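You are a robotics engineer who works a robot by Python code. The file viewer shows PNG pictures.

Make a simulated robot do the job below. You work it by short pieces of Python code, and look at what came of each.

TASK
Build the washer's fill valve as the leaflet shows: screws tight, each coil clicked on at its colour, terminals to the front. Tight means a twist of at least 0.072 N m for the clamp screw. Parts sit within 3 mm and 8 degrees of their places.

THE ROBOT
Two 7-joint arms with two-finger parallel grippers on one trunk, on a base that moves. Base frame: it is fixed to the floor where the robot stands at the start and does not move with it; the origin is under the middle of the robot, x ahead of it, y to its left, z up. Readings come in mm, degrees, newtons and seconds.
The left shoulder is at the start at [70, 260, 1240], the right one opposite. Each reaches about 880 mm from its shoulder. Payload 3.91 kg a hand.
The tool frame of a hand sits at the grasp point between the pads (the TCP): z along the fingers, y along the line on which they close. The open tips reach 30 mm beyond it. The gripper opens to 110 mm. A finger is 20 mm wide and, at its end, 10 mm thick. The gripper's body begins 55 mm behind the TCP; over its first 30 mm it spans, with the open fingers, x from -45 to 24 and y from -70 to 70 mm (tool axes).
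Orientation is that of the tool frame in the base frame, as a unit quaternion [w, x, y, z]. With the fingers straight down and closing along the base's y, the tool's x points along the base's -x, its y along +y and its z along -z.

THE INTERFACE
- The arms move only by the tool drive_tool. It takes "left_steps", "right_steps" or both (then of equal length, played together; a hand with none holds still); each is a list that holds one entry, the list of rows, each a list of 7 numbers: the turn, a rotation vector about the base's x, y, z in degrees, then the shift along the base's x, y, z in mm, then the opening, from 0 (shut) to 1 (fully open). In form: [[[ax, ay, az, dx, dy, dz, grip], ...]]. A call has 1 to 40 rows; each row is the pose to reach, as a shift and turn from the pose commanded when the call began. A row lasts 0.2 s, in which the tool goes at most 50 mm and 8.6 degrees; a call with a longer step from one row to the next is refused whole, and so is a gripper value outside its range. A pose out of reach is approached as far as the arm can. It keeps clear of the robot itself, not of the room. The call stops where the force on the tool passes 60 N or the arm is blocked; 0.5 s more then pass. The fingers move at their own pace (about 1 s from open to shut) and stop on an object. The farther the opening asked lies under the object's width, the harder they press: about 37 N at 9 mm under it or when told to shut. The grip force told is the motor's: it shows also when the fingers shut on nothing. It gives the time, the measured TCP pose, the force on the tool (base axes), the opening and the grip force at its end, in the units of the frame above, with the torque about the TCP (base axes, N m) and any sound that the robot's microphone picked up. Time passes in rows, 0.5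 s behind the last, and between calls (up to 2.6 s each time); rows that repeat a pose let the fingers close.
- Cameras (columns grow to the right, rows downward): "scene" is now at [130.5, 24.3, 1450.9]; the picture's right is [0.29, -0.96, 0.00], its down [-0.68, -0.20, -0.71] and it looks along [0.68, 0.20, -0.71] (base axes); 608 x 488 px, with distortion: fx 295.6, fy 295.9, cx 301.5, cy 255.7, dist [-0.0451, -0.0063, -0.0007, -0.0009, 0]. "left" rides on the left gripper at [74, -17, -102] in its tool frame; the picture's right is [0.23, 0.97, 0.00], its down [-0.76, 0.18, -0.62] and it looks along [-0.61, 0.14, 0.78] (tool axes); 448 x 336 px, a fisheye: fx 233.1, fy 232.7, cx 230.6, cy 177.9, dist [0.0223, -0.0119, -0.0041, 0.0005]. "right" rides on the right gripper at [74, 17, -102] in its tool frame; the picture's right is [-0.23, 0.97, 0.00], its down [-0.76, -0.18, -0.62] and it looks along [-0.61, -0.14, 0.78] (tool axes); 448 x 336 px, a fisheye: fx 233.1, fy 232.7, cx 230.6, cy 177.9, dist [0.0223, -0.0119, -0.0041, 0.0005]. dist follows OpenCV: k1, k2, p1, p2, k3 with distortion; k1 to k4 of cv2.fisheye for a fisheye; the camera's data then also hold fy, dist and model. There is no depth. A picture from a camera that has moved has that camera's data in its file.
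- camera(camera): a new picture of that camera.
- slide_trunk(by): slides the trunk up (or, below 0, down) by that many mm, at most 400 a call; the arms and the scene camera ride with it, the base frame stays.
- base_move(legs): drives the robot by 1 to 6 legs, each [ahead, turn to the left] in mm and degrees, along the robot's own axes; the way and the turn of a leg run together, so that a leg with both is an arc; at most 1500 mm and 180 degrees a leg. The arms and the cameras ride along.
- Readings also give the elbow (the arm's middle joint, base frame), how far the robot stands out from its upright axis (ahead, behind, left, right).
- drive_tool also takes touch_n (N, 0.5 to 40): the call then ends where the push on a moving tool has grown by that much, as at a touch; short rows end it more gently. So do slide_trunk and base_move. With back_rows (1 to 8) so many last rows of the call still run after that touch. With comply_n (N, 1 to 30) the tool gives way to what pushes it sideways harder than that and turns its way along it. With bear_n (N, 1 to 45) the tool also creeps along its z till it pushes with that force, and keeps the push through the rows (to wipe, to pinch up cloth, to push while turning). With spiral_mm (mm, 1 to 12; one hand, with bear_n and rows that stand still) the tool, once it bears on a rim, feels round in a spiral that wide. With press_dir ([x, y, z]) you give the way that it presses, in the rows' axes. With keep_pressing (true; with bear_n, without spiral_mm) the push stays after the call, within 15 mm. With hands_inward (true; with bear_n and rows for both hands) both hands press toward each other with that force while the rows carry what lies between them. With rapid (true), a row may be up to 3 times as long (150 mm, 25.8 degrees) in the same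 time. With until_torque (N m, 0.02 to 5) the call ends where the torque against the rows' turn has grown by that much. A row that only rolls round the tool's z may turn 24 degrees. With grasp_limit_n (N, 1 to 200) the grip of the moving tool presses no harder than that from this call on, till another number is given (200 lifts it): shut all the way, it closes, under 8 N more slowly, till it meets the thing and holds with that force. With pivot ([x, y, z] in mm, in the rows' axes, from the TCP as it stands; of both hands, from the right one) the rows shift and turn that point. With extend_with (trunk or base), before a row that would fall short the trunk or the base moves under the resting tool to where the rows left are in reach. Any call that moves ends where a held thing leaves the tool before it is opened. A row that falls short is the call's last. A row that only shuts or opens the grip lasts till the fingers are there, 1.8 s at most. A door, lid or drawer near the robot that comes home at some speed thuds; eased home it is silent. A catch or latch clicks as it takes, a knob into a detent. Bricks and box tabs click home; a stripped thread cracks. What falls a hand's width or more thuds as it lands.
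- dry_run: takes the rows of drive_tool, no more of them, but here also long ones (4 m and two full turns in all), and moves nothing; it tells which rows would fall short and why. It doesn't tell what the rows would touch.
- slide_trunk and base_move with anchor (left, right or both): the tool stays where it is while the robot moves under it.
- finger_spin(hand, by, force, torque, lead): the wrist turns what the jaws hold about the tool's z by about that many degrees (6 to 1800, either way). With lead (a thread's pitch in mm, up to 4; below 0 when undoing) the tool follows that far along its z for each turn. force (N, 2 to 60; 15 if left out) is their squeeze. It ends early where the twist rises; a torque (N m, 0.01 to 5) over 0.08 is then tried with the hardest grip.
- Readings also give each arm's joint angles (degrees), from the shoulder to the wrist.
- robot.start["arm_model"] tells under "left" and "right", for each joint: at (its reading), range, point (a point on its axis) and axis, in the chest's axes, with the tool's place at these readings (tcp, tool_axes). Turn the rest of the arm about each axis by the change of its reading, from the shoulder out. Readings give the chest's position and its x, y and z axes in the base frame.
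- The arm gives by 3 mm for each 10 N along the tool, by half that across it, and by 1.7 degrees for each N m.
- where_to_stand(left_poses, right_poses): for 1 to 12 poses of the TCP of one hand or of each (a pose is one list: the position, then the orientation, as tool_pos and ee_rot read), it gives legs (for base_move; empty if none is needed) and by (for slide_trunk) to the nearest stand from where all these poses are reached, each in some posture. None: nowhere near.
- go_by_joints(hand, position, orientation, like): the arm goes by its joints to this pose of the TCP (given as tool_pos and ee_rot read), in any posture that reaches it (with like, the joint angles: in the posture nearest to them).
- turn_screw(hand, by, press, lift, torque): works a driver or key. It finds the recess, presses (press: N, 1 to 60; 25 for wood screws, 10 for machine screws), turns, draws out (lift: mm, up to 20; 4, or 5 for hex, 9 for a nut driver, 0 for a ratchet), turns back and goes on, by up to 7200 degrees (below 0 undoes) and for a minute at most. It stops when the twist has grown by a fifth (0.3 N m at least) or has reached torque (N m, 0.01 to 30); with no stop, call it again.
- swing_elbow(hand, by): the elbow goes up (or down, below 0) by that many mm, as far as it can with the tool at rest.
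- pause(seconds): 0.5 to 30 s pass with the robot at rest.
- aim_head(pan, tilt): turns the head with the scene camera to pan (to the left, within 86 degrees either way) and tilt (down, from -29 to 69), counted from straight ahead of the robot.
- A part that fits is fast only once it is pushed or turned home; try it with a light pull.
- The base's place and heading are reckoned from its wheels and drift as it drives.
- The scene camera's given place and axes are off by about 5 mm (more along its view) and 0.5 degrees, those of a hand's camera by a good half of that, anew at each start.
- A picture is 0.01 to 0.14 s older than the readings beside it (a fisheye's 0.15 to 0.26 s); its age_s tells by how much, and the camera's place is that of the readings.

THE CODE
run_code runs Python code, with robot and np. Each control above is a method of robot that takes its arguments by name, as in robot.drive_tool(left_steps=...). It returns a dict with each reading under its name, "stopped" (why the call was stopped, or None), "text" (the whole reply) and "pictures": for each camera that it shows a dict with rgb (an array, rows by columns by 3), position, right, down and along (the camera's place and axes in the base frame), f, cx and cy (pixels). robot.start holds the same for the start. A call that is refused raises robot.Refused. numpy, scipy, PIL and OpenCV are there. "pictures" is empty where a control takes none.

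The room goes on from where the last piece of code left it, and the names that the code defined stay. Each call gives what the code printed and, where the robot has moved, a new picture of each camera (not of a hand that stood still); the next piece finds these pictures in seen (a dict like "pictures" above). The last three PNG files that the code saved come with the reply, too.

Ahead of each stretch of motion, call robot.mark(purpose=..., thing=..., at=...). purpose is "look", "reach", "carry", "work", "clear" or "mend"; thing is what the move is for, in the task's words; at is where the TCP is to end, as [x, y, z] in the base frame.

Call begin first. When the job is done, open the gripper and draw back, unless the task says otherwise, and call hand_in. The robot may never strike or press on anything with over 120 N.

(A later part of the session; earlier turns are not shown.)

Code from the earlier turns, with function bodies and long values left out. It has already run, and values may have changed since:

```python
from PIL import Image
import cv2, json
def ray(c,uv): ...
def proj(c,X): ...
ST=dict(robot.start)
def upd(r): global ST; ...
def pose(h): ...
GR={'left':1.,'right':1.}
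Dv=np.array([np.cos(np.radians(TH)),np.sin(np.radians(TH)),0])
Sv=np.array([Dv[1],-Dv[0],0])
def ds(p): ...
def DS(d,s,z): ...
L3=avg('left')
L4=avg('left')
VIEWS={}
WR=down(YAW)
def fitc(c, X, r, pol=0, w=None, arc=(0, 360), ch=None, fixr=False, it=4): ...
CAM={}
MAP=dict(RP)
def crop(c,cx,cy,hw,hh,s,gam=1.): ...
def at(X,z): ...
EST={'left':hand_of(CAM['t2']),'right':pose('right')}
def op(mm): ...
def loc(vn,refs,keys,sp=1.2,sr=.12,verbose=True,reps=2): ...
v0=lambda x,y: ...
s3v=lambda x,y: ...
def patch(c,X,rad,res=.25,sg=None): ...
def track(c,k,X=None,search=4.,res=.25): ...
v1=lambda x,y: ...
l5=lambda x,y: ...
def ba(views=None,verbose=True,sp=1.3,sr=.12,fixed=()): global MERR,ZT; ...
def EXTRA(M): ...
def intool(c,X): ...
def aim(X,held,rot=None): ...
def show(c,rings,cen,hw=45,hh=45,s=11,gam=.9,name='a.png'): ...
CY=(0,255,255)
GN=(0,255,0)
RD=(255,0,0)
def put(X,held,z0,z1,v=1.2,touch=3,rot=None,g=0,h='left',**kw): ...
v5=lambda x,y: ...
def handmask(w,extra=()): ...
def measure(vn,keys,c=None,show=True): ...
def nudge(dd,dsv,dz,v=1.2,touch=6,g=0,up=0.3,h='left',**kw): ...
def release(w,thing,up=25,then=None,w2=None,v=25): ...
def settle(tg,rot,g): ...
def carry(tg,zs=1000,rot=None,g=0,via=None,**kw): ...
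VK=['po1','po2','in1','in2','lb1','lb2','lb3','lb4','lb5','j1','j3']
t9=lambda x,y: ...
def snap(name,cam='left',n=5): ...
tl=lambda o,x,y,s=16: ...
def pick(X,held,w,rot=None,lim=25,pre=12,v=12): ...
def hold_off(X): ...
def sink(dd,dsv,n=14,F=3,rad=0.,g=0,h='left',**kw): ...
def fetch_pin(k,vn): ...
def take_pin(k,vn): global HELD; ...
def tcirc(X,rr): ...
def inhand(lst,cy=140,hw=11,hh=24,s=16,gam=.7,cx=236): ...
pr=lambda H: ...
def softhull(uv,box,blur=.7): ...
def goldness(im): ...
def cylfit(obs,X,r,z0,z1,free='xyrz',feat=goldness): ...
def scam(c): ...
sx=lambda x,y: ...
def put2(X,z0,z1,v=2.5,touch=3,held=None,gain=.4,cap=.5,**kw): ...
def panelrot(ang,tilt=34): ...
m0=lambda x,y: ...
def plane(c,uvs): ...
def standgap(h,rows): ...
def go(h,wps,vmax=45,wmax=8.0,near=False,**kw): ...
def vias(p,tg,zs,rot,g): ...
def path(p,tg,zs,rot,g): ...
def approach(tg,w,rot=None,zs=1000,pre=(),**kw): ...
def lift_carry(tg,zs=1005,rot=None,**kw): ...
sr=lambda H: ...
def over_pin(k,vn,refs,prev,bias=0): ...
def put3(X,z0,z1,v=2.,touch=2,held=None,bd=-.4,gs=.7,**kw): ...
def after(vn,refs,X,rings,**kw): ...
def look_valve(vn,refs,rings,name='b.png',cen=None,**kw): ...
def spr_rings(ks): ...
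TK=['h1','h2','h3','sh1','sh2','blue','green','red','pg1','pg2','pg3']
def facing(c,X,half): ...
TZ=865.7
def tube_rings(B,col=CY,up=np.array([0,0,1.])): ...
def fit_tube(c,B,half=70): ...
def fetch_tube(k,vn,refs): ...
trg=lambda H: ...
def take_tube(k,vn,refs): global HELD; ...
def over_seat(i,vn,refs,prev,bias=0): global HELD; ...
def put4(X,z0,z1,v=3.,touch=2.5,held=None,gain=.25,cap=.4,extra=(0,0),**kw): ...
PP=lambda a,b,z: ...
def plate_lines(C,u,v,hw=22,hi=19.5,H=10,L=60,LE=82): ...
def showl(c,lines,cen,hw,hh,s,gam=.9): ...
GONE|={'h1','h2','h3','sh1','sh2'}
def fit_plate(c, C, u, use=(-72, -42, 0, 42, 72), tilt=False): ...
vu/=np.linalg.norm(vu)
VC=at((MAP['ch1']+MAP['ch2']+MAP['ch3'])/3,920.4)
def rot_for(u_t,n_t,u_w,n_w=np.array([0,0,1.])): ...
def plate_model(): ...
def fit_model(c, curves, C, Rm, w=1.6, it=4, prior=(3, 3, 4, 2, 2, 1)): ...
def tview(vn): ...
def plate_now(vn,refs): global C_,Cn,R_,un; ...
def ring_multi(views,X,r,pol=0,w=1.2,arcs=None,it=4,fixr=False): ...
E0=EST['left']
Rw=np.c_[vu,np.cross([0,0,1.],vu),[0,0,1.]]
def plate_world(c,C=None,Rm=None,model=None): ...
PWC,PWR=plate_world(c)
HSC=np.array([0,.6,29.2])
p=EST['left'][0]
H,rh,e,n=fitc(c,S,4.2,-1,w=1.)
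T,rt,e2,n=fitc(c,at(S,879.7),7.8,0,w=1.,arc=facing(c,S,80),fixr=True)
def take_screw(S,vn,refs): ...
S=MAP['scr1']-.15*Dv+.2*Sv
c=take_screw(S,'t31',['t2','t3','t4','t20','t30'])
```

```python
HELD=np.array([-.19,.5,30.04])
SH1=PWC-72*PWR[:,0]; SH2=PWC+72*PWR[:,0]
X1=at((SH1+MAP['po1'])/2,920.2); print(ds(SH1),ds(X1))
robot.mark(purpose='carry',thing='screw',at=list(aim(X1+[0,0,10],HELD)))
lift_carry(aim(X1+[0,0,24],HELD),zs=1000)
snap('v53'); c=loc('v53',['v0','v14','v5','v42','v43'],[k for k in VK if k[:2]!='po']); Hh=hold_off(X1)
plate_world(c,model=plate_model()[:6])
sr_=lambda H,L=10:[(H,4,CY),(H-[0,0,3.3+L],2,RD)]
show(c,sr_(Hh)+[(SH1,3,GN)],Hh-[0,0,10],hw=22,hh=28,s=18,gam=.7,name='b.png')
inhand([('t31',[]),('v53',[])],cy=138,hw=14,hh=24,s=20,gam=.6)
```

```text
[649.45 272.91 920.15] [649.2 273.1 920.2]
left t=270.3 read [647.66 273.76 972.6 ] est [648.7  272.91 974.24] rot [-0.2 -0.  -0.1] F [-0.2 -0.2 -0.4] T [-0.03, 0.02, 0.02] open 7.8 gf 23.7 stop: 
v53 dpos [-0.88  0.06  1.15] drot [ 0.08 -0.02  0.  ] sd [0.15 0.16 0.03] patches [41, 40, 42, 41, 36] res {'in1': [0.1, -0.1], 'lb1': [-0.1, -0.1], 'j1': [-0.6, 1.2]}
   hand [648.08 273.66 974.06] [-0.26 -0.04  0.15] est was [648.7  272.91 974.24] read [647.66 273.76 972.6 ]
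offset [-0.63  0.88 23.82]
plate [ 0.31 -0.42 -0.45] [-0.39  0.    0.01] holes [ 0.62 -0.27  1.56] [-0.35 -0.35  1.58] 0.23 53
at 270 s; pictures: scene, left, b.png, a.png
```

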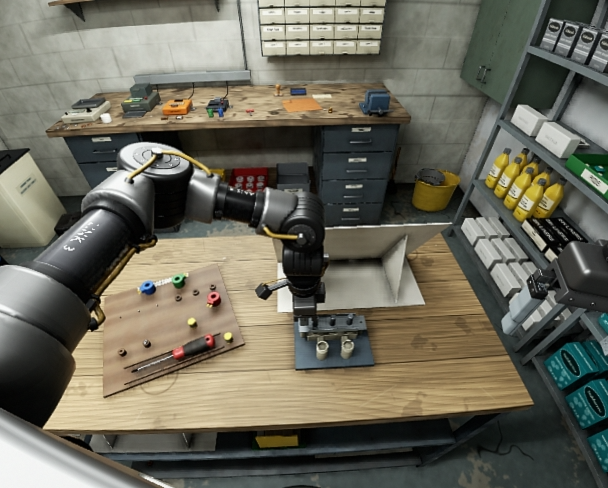

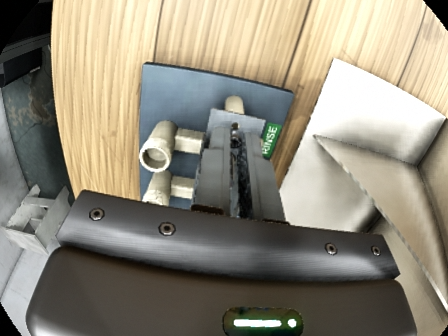

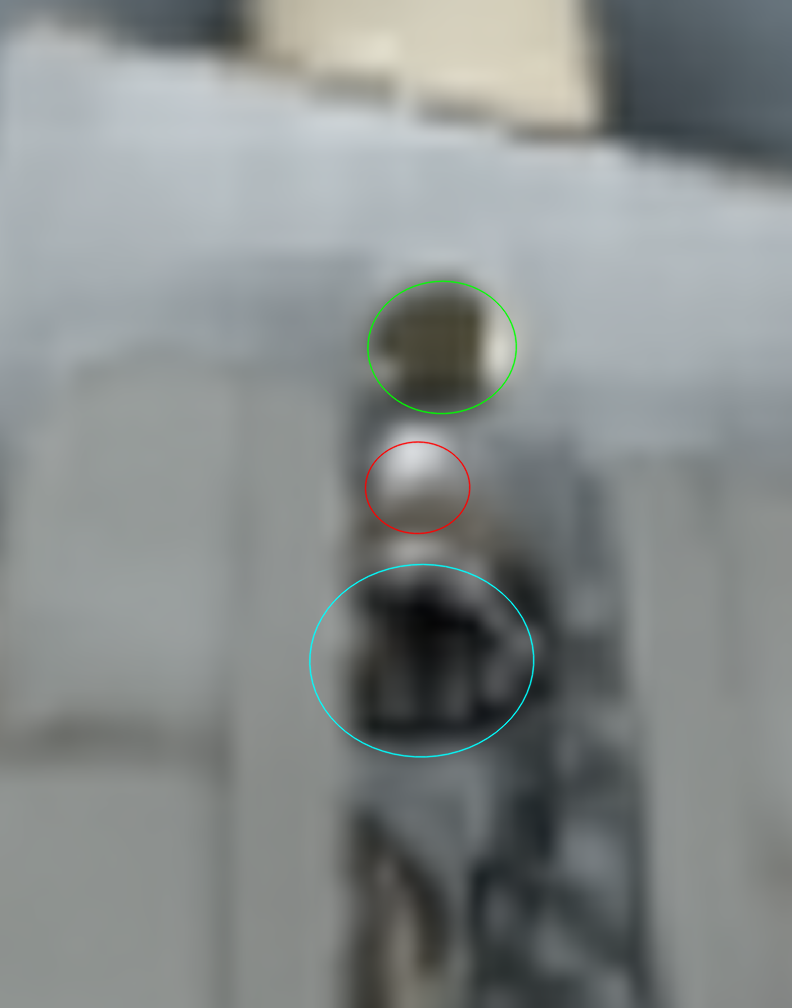

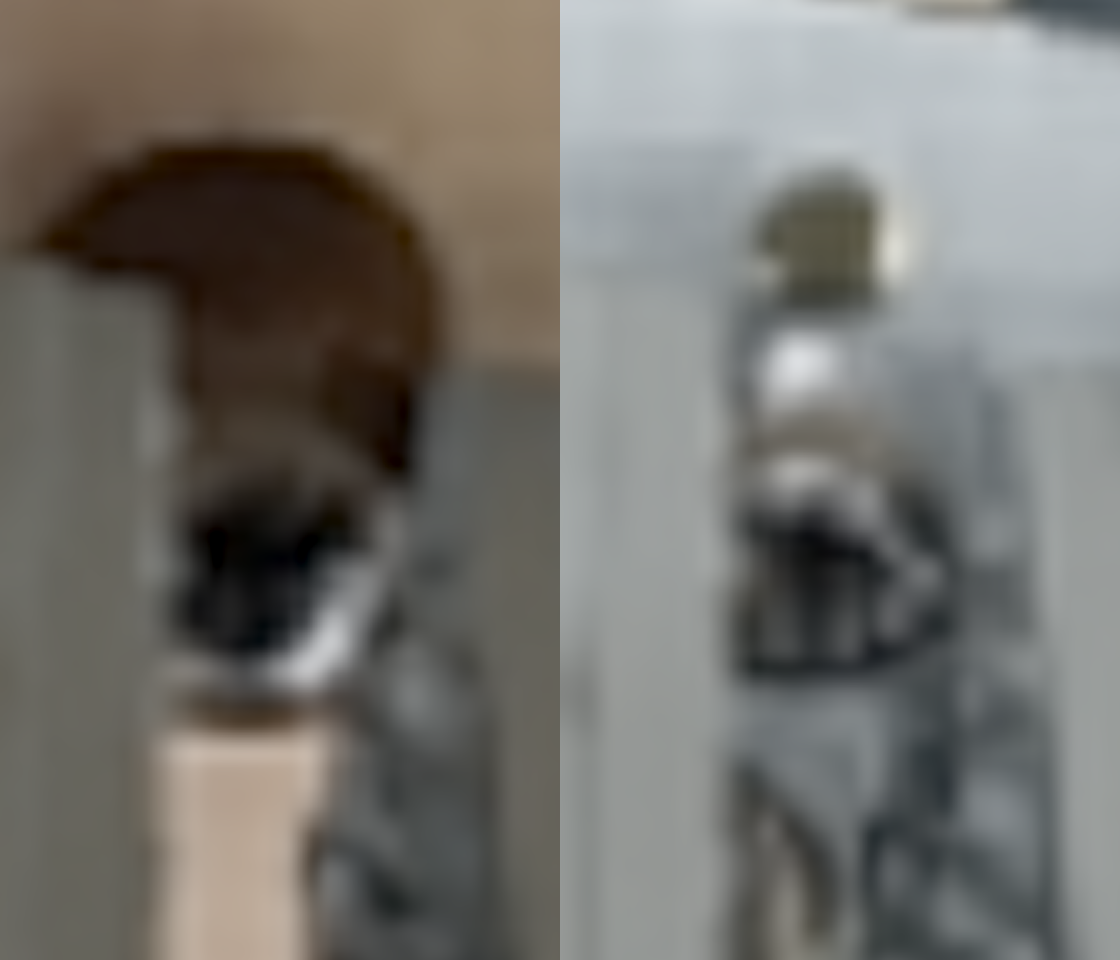

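```python
X1=at(MAP['po1']+.2*Dv-.1*Sv,920.0)
put4(X1,19,3,v=2.5,touch=2.5,gain=.15)
Hh=after('v54',['v0','v14','v5','v43','v53'],X1,lambda H:sr_(H,12)+[(SH1,3,GN)],hw=22,hh=26,s=18,gam=.7)
```

```text
correct by [ 0.5  -0.67]
left t=272.7 read [648.46 273.67 958.  ] est [648.46 273.67 958.  ] rot [-0.2 -0.  -0.1] F [-0.8 -0.8  0.4] T [-0.01, 0.0, 0.01] open 7.8 gf 23.8 stop: stopped in row 10 (left hand): the force on the tool changed by as much as 
v54 dpos [-0.2   0.39 -0.41] drot [-0.07 -0.03  0.18] sd [0.12 0.14 0.02] patches [39, 41, 42, 39, 62] res {'in1': [0.2, 0.1], 'lb1': [-0.0, -0.1], 'j1': [-0.9, 1.3]}
   hand [648.66 273.51 957.97] [-0.24 -0.07  0.14] est was [648.46 273.67 958.  ] read [648.46 273.67 958.  ]
offset [-0.02  0.63  7.93]
at 273 s; pictures: scene, left, a.png
```

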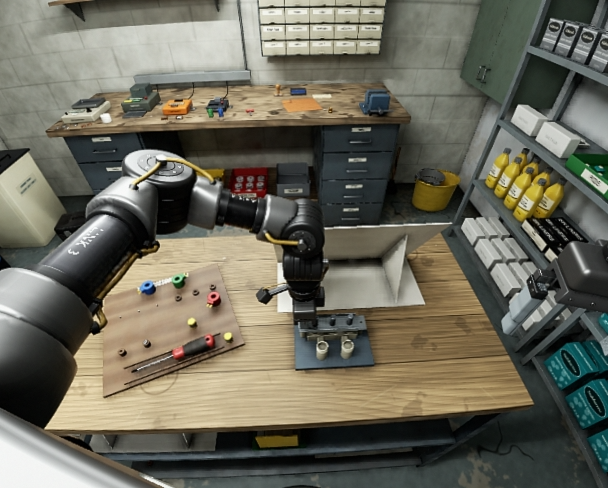

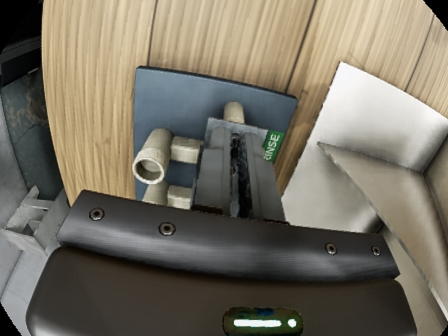

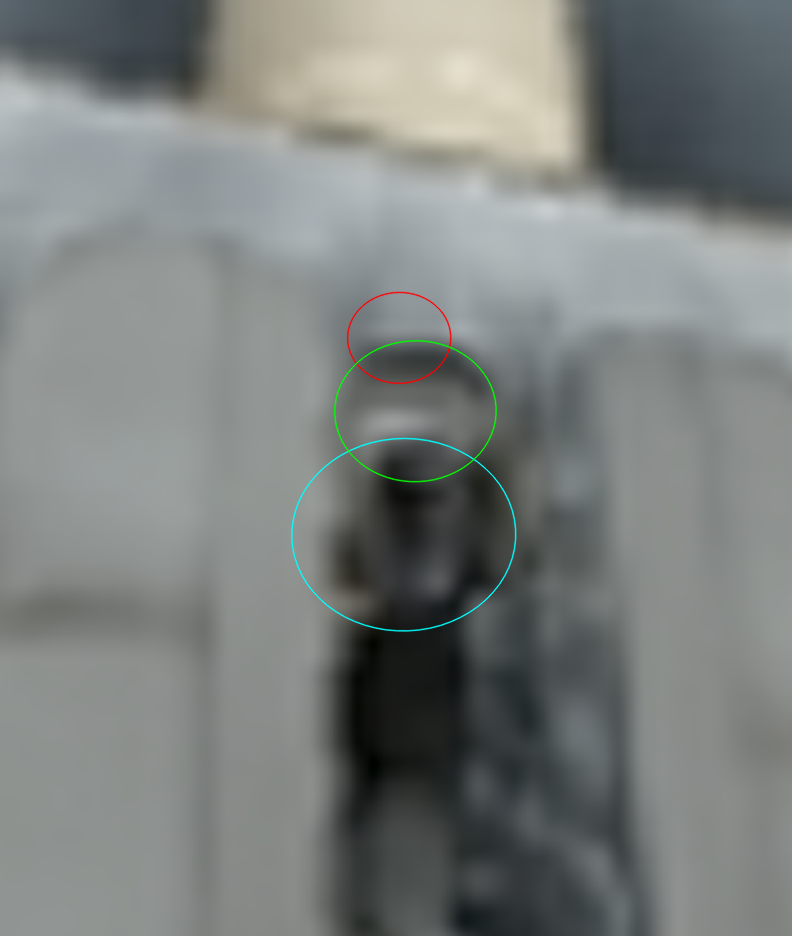

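```python
robot.mark(purpose='work',thing='screw',at=list(aim(X1+[0,0,5.5],HELD)))
sink(-.1,-.45,n=5,F=2.5)
Hh=after('v55',['v0','v14','v5','v43','v54'],X1,lambda H:sr_(H,12)+[(SH1,3,GN)],hw=22,hh=26,s=18,gam=.7)
print(ST['left_joints'] if 'left_joints' in ST else [k for k in ST])
```

```text
sink t=273.9 [648.46 273.67 958.  ] F [-0.2  1.7  1.6] open 7.8 None
v55 dpos [-0.28  0.46 -0.46] drot [-0.07 -0.01  0.19] sd [0.12 0.14 0.02] patches [39, 41, 42, 39, 62] res {'in1': [0.2, 0.1], 'lb1': [-0.0, -0.2], 'j1': [-1.0, 1.4]}
   hand [648.59 273.51 957.94] [-0.33 -0.04  0.12] est was [648.46 273.67 958.  ] read [648.46 273.67 958.  ]
offset [-0.08  0.67  7.9 ]
['stopped', 'text', 'time', 'left_tool_pos', 'left_ee_rot', 'left_force', 'left_ft_torque', 'left_opening', 'left_grip_force', 'left_joint angles', 'left_elbow', 'right_tool_pos', 'right_ee_rot', 'right_force', 'right_ft_torque', 'right_opening', 'right_grip_force', 'right_joint angles', 'right_elbow', 'trunk travel left (down, up)', 'robot x, y, heading', 'stands out', 'chest position', 'chest axes', 'head pan, tilt', 'pictures', 'arm_model', 'right hand out of reach, approached as far as the arm can', "right joints allow a turn about the tool's z of", "left joints allow a turn about the tool's z of", 'left_mean force', 'right_mean force', 'stopped in row 5 (left hand)', 'stopped in row 7 (left hand)', 'stopped in row 9 (left hand)', 'stopped in row 6 (left hand)', 'stopped in row 8 (left hand)', 'stopped in row 10 (left hand)', 'stopped in row 14 (left hand)', 'stopped in row 17 (left hand)', 'stopped in row 12 (left hand)']
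at 274 s; pictures: scene, a.png
```

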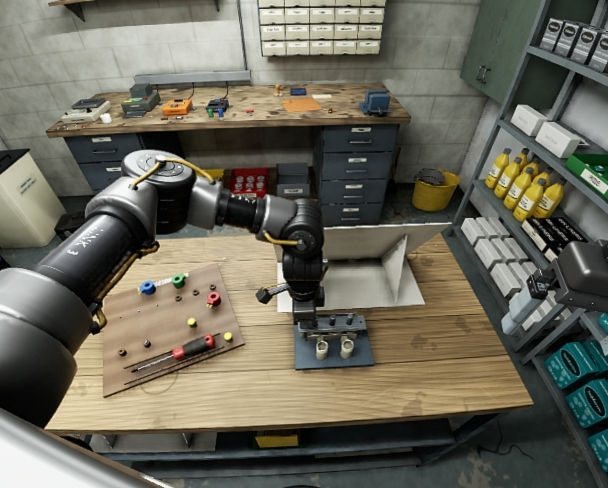

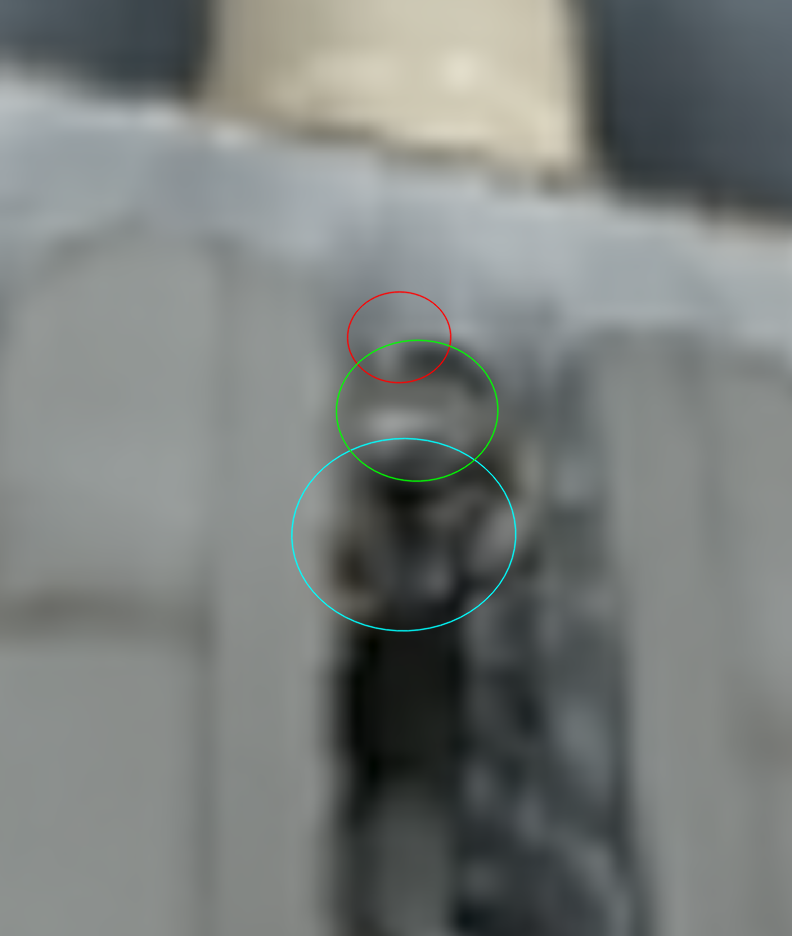

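```python
release(18,'screw',up=26,v=16)
E0=EST['left']; snap('v56'); c=loc('v56',['v0','v14','v5','v42','v53'],[k for k in VK if k[:2]!='po']); EST['left']=E0
Hd=at(MAP['po1'],927.9); H,rh,e,n=fitc(c,Hd,4,0,w=1.); print('head',ds(H-Hd),rh,e); plate_world(c,model=plate_model()[:5])
show(c,[(Hd,4,CY),(Hd-[0,0,3.2],4,RD)],Hd,hw=22,hh=24,s=18,gam=.8,name='b.png')
S=MAP['scr2']; HSC=np.array([0,.6,30.])
robot.mark(purpose='reach',thing='screw',at=list(aim(S,HSC)))
p=EST['left'][0]
approach(aim(S+[0,0,14],HSC),18,zs=1000,pre=[(at(p,1000)-30*Sv,WR,op(18))])
snap('t32'); c=loc('t32',['t2','t20','t30','t28'],[k for k in TK if k not in GONE])
H,rh,e,n=fitc(c,S,4.0,-1,w=1.); T,rt,e2,n=fitc(c,at(S,879.7),7.8,0,w=1.,arc=facing(c,S,80),fixr=True); print(ds(H-S),rh,e,ds(T-S),e2)
show(c,[(S,4.0,CY),(at(S,879.7),4.0,RD),(at(S,879.7),7.8,GN),(at(S,TZ),7.8,GN)],S,hw=30,hh=30,s=14,gam=.8);
```

```text
left t=275.4 read [650.19 270.93 981.4 ] est [648.59 273.51 983.94] rot [ 0.2  0.  -0.2] F [ 0.  -0.1 -0.5] T [0.03, -0.01, 0.0] open 17.8 gf 0.0 stop: 
v56 dpos [-0.34  0.25 -1.43] drot [-0.12 -0.01  0.  ] sd [0.12 0.17 0.03] patches [44, 40, 45, 44, 66] res {'in1': [0.2, -0.1], 'j1': [-0.3, 1.1]}
   hand [649.03 272.23 981.11] [0.12 0.01 0.16] est was [648.59 273.51 983.94] read [650.19 270.93 981.4 ]
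head [-0.51 -0.83  0.  ] 3.769408923135127 0.23065371425233527
plate [ 0.47 -0.51 -0.56] [-0.27  0.   -0.01] holes [ 0.64 -0.36  1.47] [-0.04 -0.44  1.45] 0.22 39
left t=278.7 read [ 638.81 -125.7   926.8 ] est [ 639.81 -124.86  927.89] rot [ 0.3  0.2 -0.3] F [-0.3 -0.6  0.5] T [-0.04, -0.02, -0.02] open 17.8 gf 0.1 stop: 
t32 dpos [-1.95  0.42 -0.21] drot [ 0.13  0.02 -0.08] sd [0.2  0.16 0.1 ] patches [15, 9, 12, 10] res {'green': [-0.0, -0.1], 'pg1': [0.1, 0.1], 'pg2': [0.2, 0.3], 'pg3': [-0.1, -0.2]}
   hand [ 640.23 -126.43  927.15] [ 0.28  0.08 -0.14] est was [ 639.81 -124.86  927.89] read [ 638.81 -125.7   926.8 ]
[-0.01  0.31  0.  ] 3.838009350632284 0.19988526523756286 [ 0.59 -0.03 -4.19] 0.23482316411622237
at 279 s; pictures: scene, left, b.png, a.png
```

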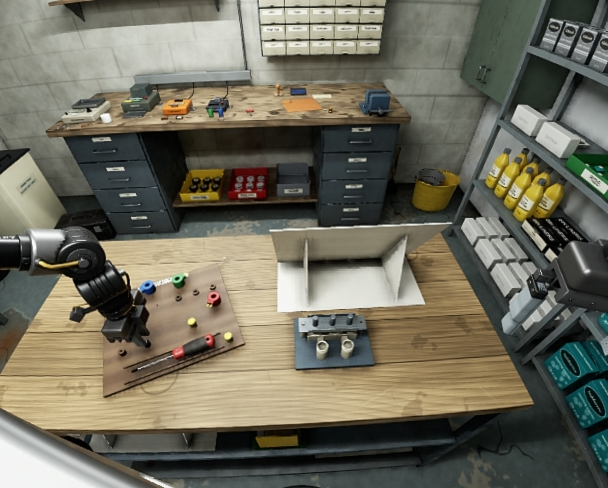

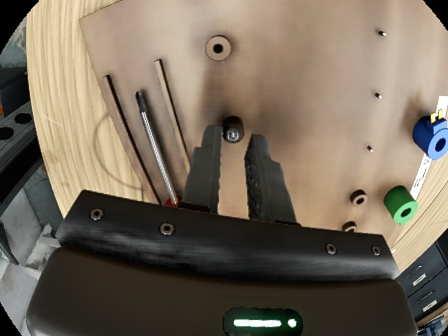

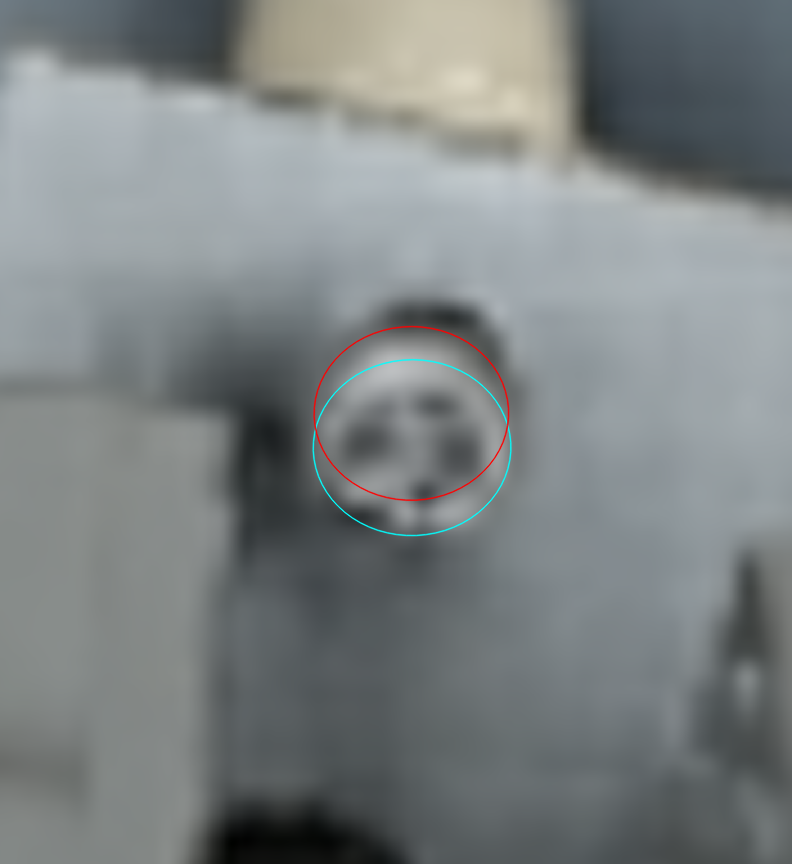

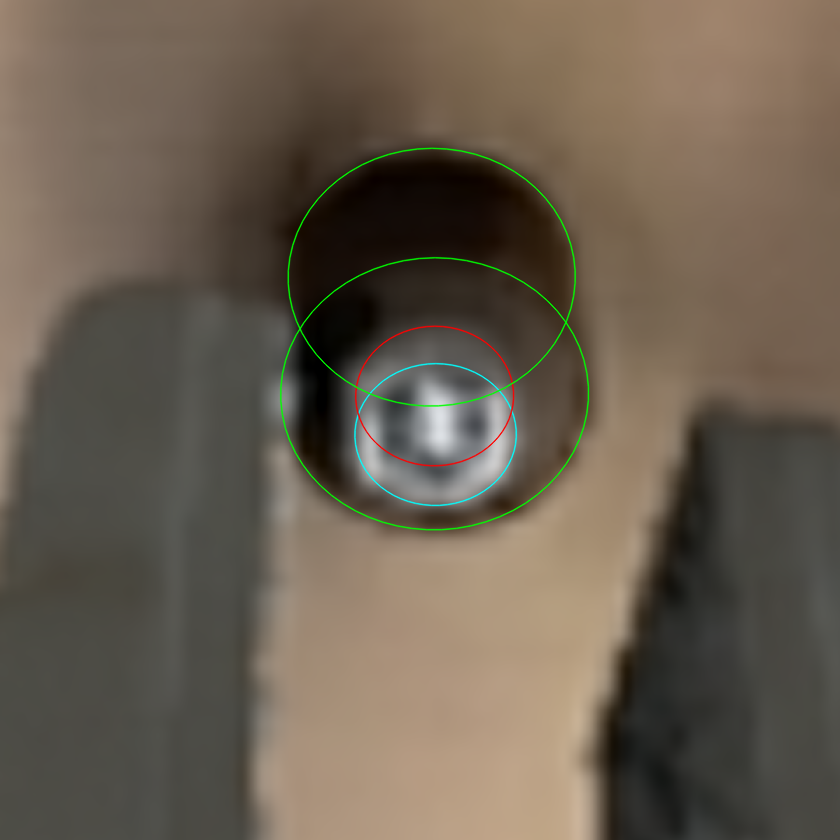

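```python
S=MAP['scr2']+.15*Dv+.1*Sv; S[2]=883.55
c=take_screw(S,'t33',['t2','t20','t30','t28','t32'])
b=intool(c,S); assert 7<ST['left_opening']<9
HELD=np.array([b[0],.5,b[2]])
X2=at(MAP['po2']-.05*Dv-.12*Sv,920.0)
robot.mark(purpose='carry',thing='screw',at=list(aim(X2+[0,0,8],HELD)))
lift_carry(aim(X2+[0,0,24],HELD),zs=1025)
snap('v57'); c=loc('v57',['v13','v21','v33','v37','v52'],[k for k in VK if k[:2]!='po']); Hh=hold_off(X2)
C2,R2=plate_world(c,model=plate_model()[:5]); SH2=C2+72*R2[:,0]
show(c,sr_(Hh,12)+[(SH2,3,GN)],Hh-[0,0,10],hw=22,hh=28,s=18,gam=.7,name='b.png')
inhand([('v53',[]),('v57',[])],cy=138,hw=14,hh=24,s=20,gam=.6)
```

```text
left t=280.0 read [ 639.44 -123.9   914.9 ] est [ 639.96 -124.76  917.05] rot [ 0.3  0.1 -0.3] F [ 0.1 -0.1 -0.4] T [0.0, -0.01, -0.02] open 16.7 gf 0.2 stop: 
281.8 7.8 13.8 [ 0.58 -0.84  3.1 ] None
t33 dpos [-0.04 -0.03 -0.7 ] drot [-0.08 -0.12 -0.05] sd [0.16 0.13 0.09] patches [14, 8, 11, 8, 20] res {'green': [-0.0, -0.1], 'pg1': [0.1, -0.0], 'pg2': [-0.1, 0.1], 'pg3': [0.2, 0.1]}
   hand [ 640.33 -124.74  914.23] [ 0.3   0.12 -0.21] est was [ 639.34 -124.92  913.2 ] read [ 639.34 -124.92  913.2 ]
head top in tool [-0.14  0.17 30.68]
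left t=286.4 read [648.59 416.57 972.8 ] est [649.   417.11 974.68] rot [-0.5  0.1 -0.2] F [-0.2  0.2 -0.2] T [0.01, -0.01, -0.01] open 7.7 gf 12.9 stop: 
v57 dpos [ 0.55 -0.41  1.  ] drot [-0.07  0.01 -0.  ] sd [0.22 0.14 0.16] patches [29, 39, 42, 42, 25] res {'in2': [-0.2, -0.2], 'lb3': [-0.2, -0.0], 'lb4': [0.2, 0.1], 'j3': [0.1, -0.4]}
   hand [648.52 417.49 974.55] [-0.44 -0.04 -0.03] est was [649.   417.11 974.68] read [648.59 416.57 972.8 ]
offset [-0.5   0.62 23.87]
plate [0.52 1.28 0.78] [ 1.86 -0.04  0.02] holes [-2.    1.47  2.77] [2.69 1.3  2.82] 0.29 32
at 286 s; pictures: scene, left, b.png, a.png
```

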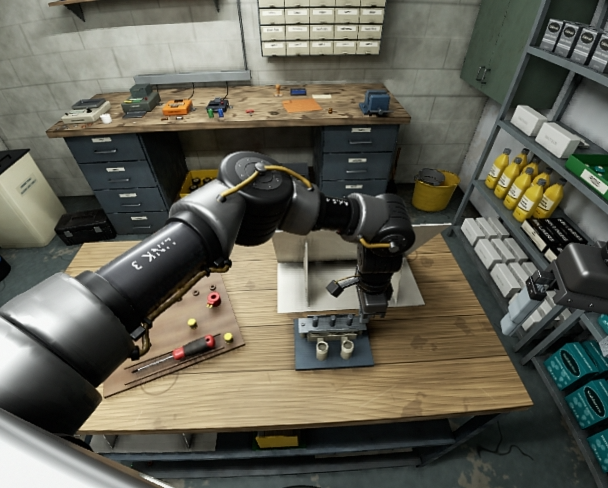

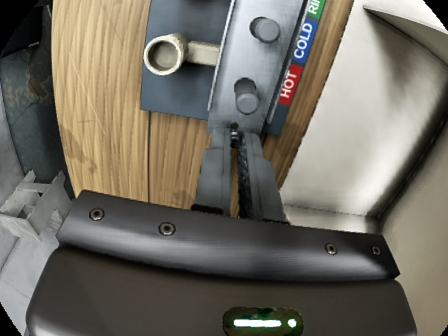

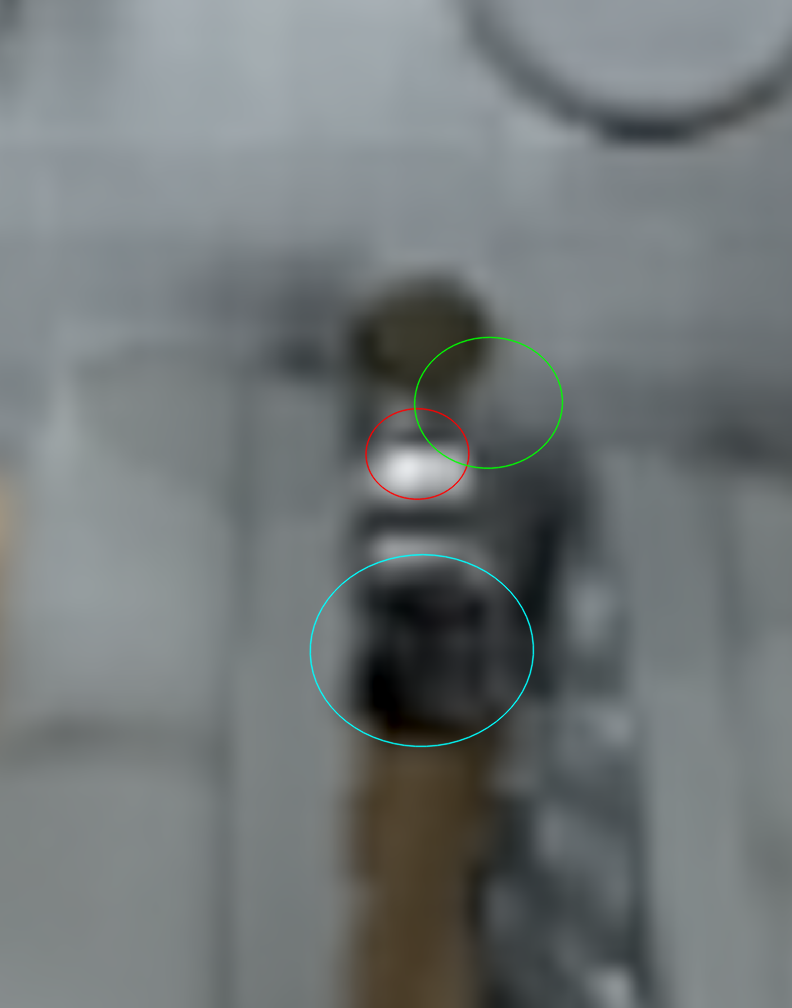

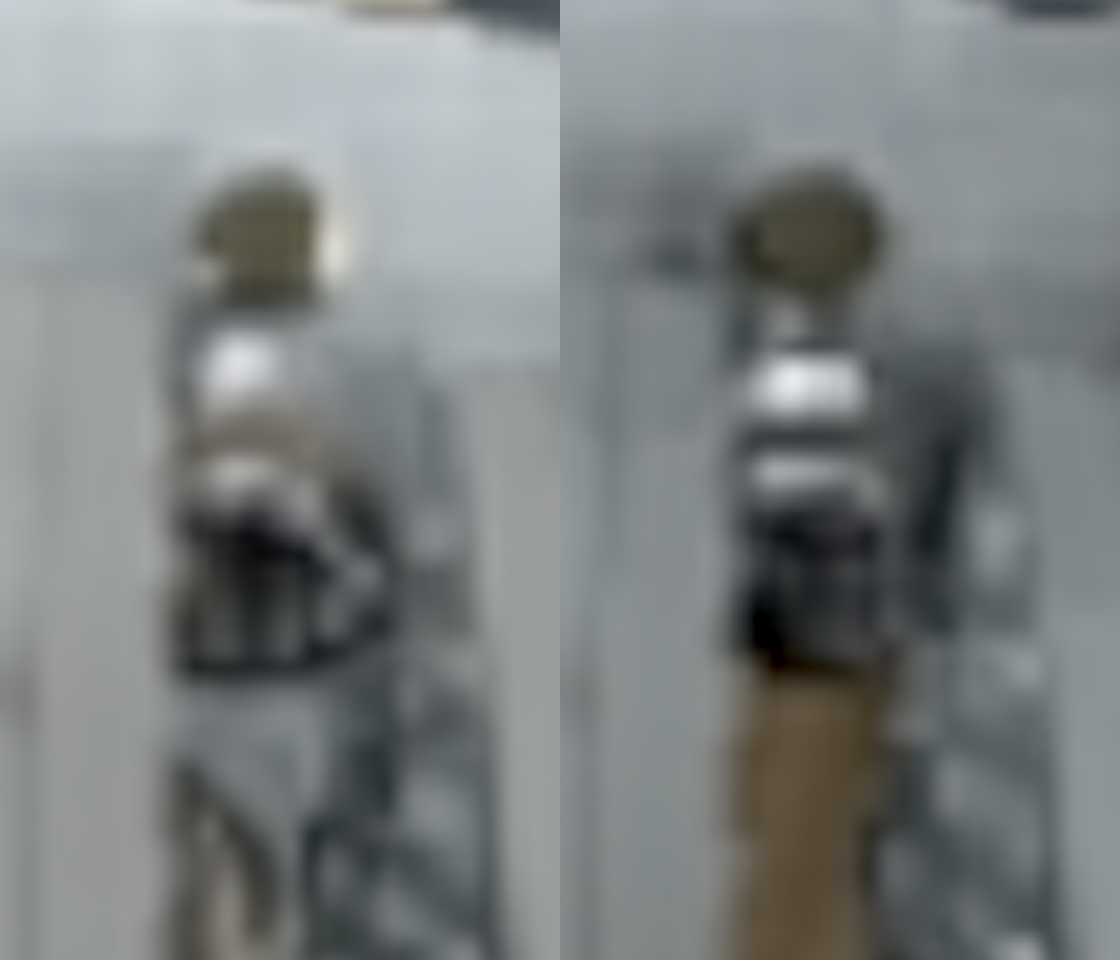

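```python
put4(X2,19,4,v=2.5,touch=2.5,gain=.1,extra=(0,-.2))
Hh=after('v58',['v13','v21','v33','v37','v57'],X2,lambda H:sr_(H,12)+[(X2,3,GN)],hw=22,hh=26,s=18,gam=.7)
```

```text
correct by [ 0.45 -0.75]
left t=288.5 read [649.63 416.92 958.  ] est [649.63 416.92 958.  ] rot [-0.3 -0.1 -0.1] F [-0.1 -1.   1.4] T [0.01, 0.0, -0.06] open 7.7 gf 13.1 stop: stopped in row 8 (left hand): the force on the tool changed by as much as w
v58 dpos [ 0.59  0.59 -0.14] drot [-0.05  0.01  0.07] sd [0.21 0.2  0.29] patches [28, 39, 37, 42, 46] res {'in2': [-0.2, -0.0], 'j3': [-0.2, -0.3]}
   hand [649.05 416.96 958.73] [-0.46 -0.06  0.03] est was [649.63 416.92 958.  ] read [649.63 416.92 958.  ]
offset [0.02 0.1  8.05]
at 288 s; pictures: scene, left, a.png
```

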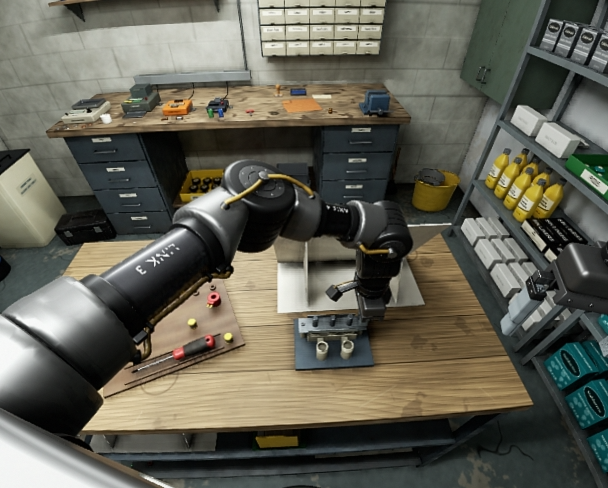

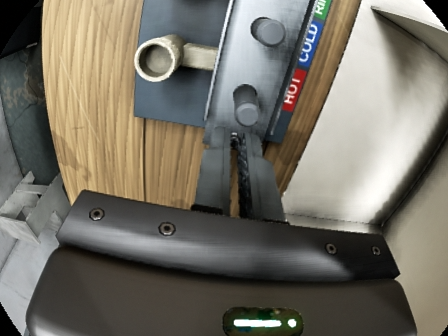

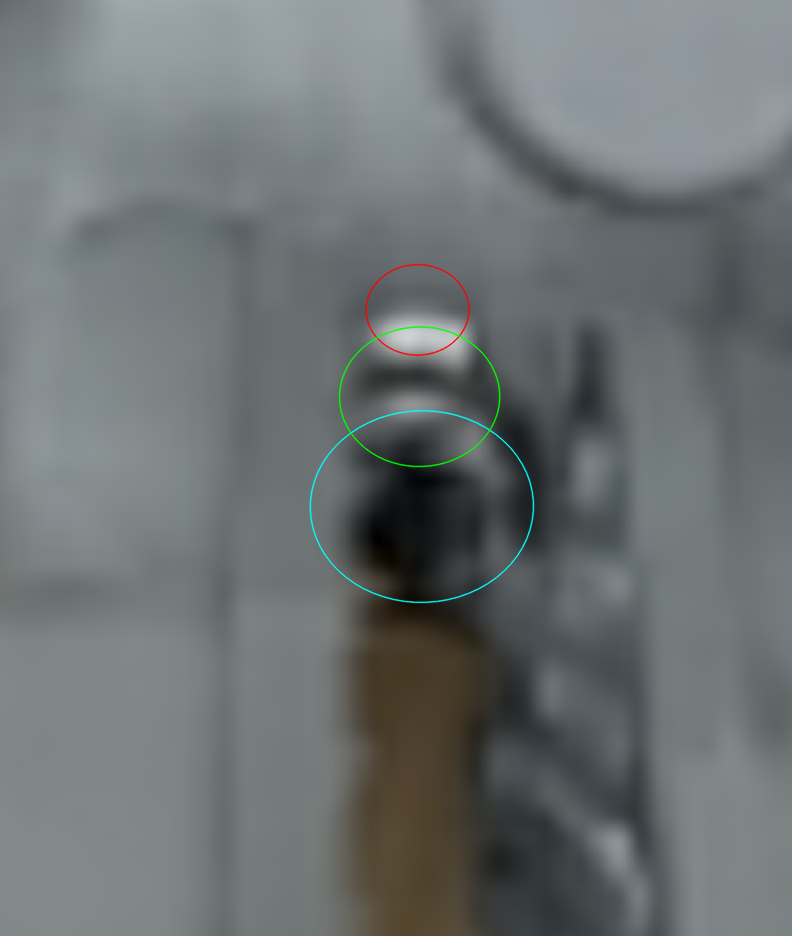

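```python
TIPg=DS(568,-141,870); ENDg=DS(640,52,882)
ims=[]
for vn in ['t22','t16','t9','t28','t32','t1']:
    c=CAM[vn]; im=cv2.resize(c['rgb'][:260,:260],None,fx=2,fy=2,interpolation=cv2.INTER_CUBIC); im=np.ascontiguousarray(im); cv2.putText(im,vn,(5,20),0,.7,(0,255,0),2); ims.append(im)
Image.fromarray(np.vstack([np.hstack(ims[:3]),np.hstack(ims[3:])])).save('a.png')
snap('S7','scene'); im,o=crop(VIEWS['S7'],180,355,70,45,10,.9); Image.fromarray(im).save('b.png')
```

```text
at 288 s; pictures: a.png, b.png
```

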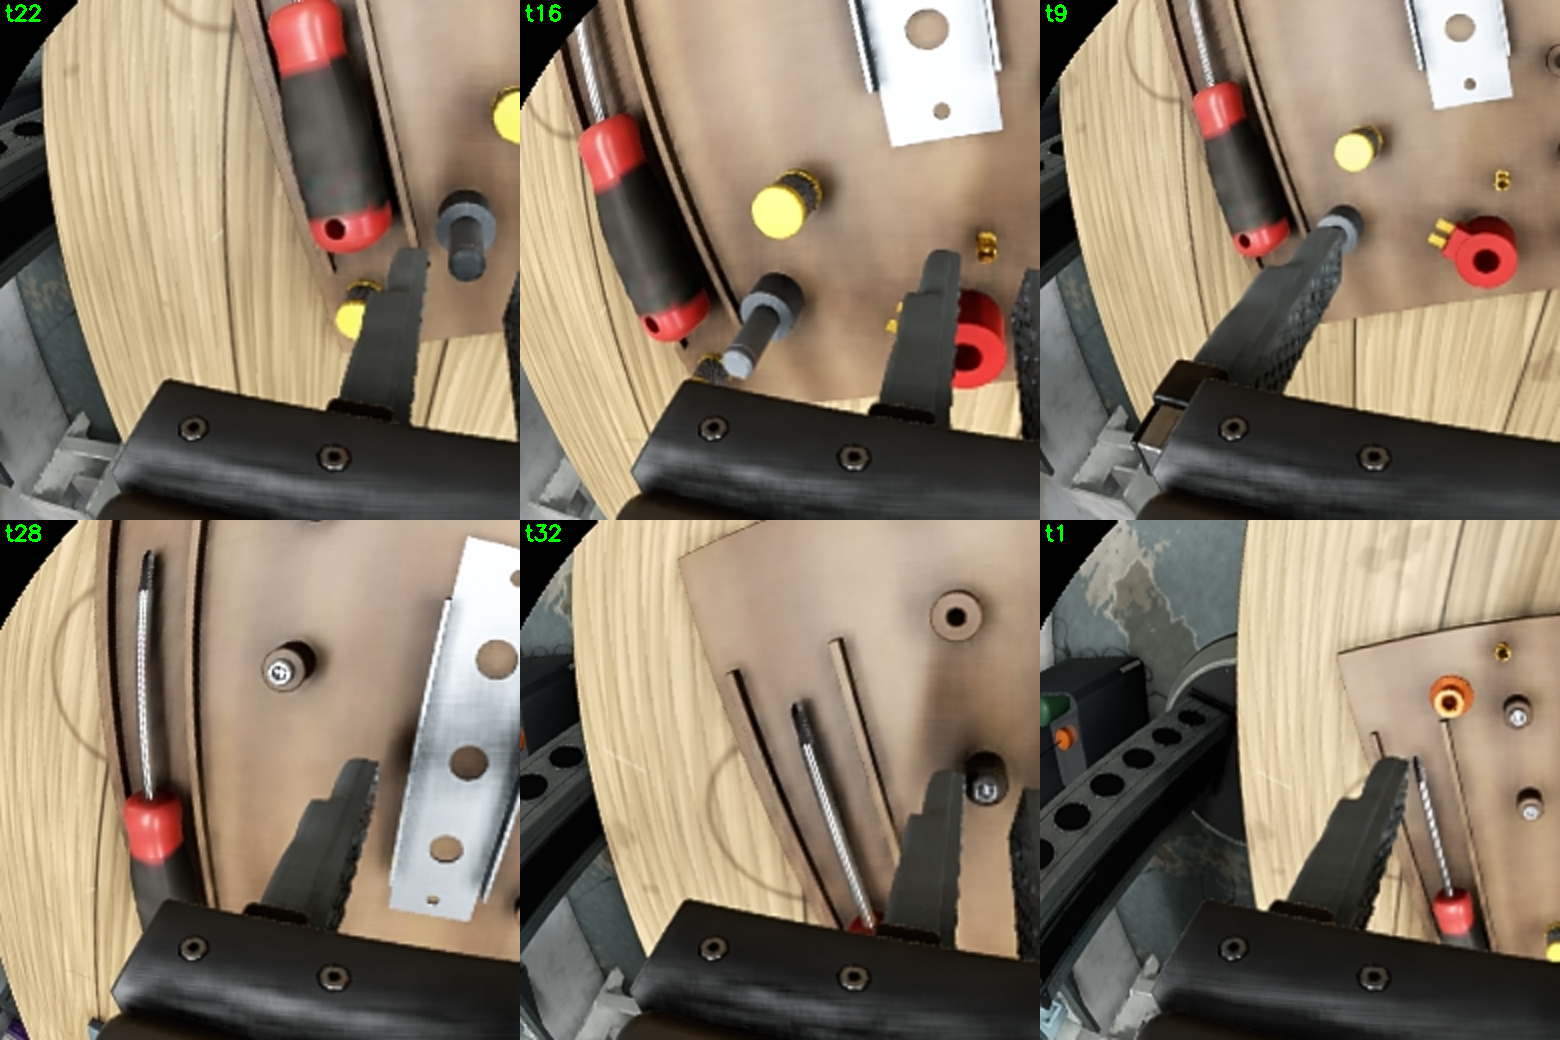

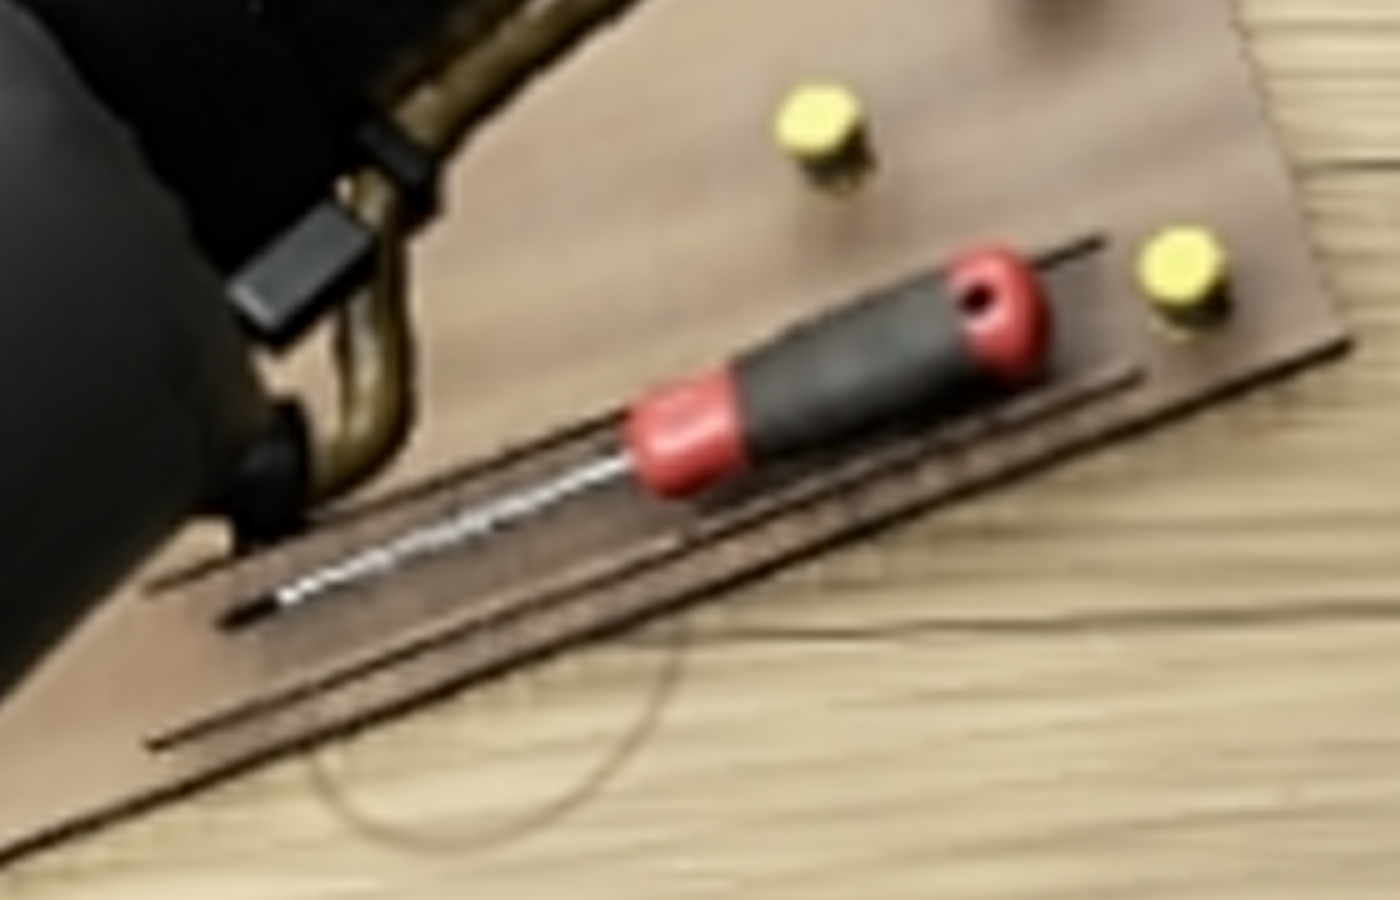

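```python
def trin(obs):
    A=np.zeros((3,3));b=np.zeros(3)
    for c,u in obs:
        d=ray(c,u); Q=np.eye(3)-np.outer(d,d); A+=Q; b+=Q@c['position']
    X=np.linalg.solve(A,b); return X,[ (proj(c,X)-u).round(1) for c,u in obs]
f2=lambda x,y:np.array([x/2-.25,y/2-.25])
DT,e=trin([(CAM['t28'],f2(150,30)),(CAM['t32'],f2(277,182)),(CAM['t1'],f2(376,236))]); print(ds(DT),e)
DJ,e=trin([(CAM['t28'],f2(150,277)),(CAM['t32'],f2(352,408)),(CAM['t1'],f2(412,375)),(CAM['t16'],f2(81,121)),(CAM['t9'],f2(171,87))]); print(ds(DJ),e)
du=(DT-DJ)/np.linalg.norm(DT-DJ); print(ds(du),np.linalg.norm(DT-DJ))
PROF=[(0,1),(4,2.5),(100,2.5),(100,8),(103,11.5),(110,12.8),(120,12),(128,11.5),(140,13.5),(160,15),(180,14.5),(192,14),(198,11),(201,6)]
def sil(c,T,u,prof):
    # silhouette of a body of revolution: tip T, unit u pointing from butt to tip
    out=[[],[]]
    for a,r in prof:
        X=T-a*u; n=np.cross(u,c['position']-X); n/=np.linalg.norm(n); out[0].append(X+r*n); out[1].append(X-r*n)
    return [np.array(o) for o in out]
def axring(X,u,r,n=40):
    a=np.cross(u,[.3,.2,1.]); a/=np.linalg.norm(a); b=np.cross(u,a); t=np.linspace(0,2*np.pi,n); return X+r*(np.cos(t)[:,None]*a+np.sin(t)[:,None]*b)
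def show_drv(c,T,u,cen,hw,hh,s,gam=.8,prof=None):
    return showl(c,[(L,CY) for L in sil(c,T,u,prof or PROF)]+[(np.linspace(T,T-205*u,20),GN)],cen,hw,hh,s,gam)
ims=[show_drv(CAM['t22'],DT,du,DT-160*du,50,75,6),show_drv(CAM['t9'],DT,du,DT-150*du,50,75,6),show_drv(CAM['t28'],DT,du,DT-60*du,25,75,6)]
Image.fromarray(np.hstack(ims)).save('a.png')
```

```text
[ 567.7  -140.87  871.3 ] [array([0.1, 0.1]), array([-0.5,  0.3]), array([ 0.2, -0.2])]
[605.72 -46.14 880.42] [array([-0.2,  0.6]), array([-0.5, -0.6]), array([-0.3,  0.6]), array([0.1, 0. ]), array([ 0.9, -0.8])]
[-0.37 -0.92 -0.09] 102.48478599523052
at 288 s; pictures: a.png
```

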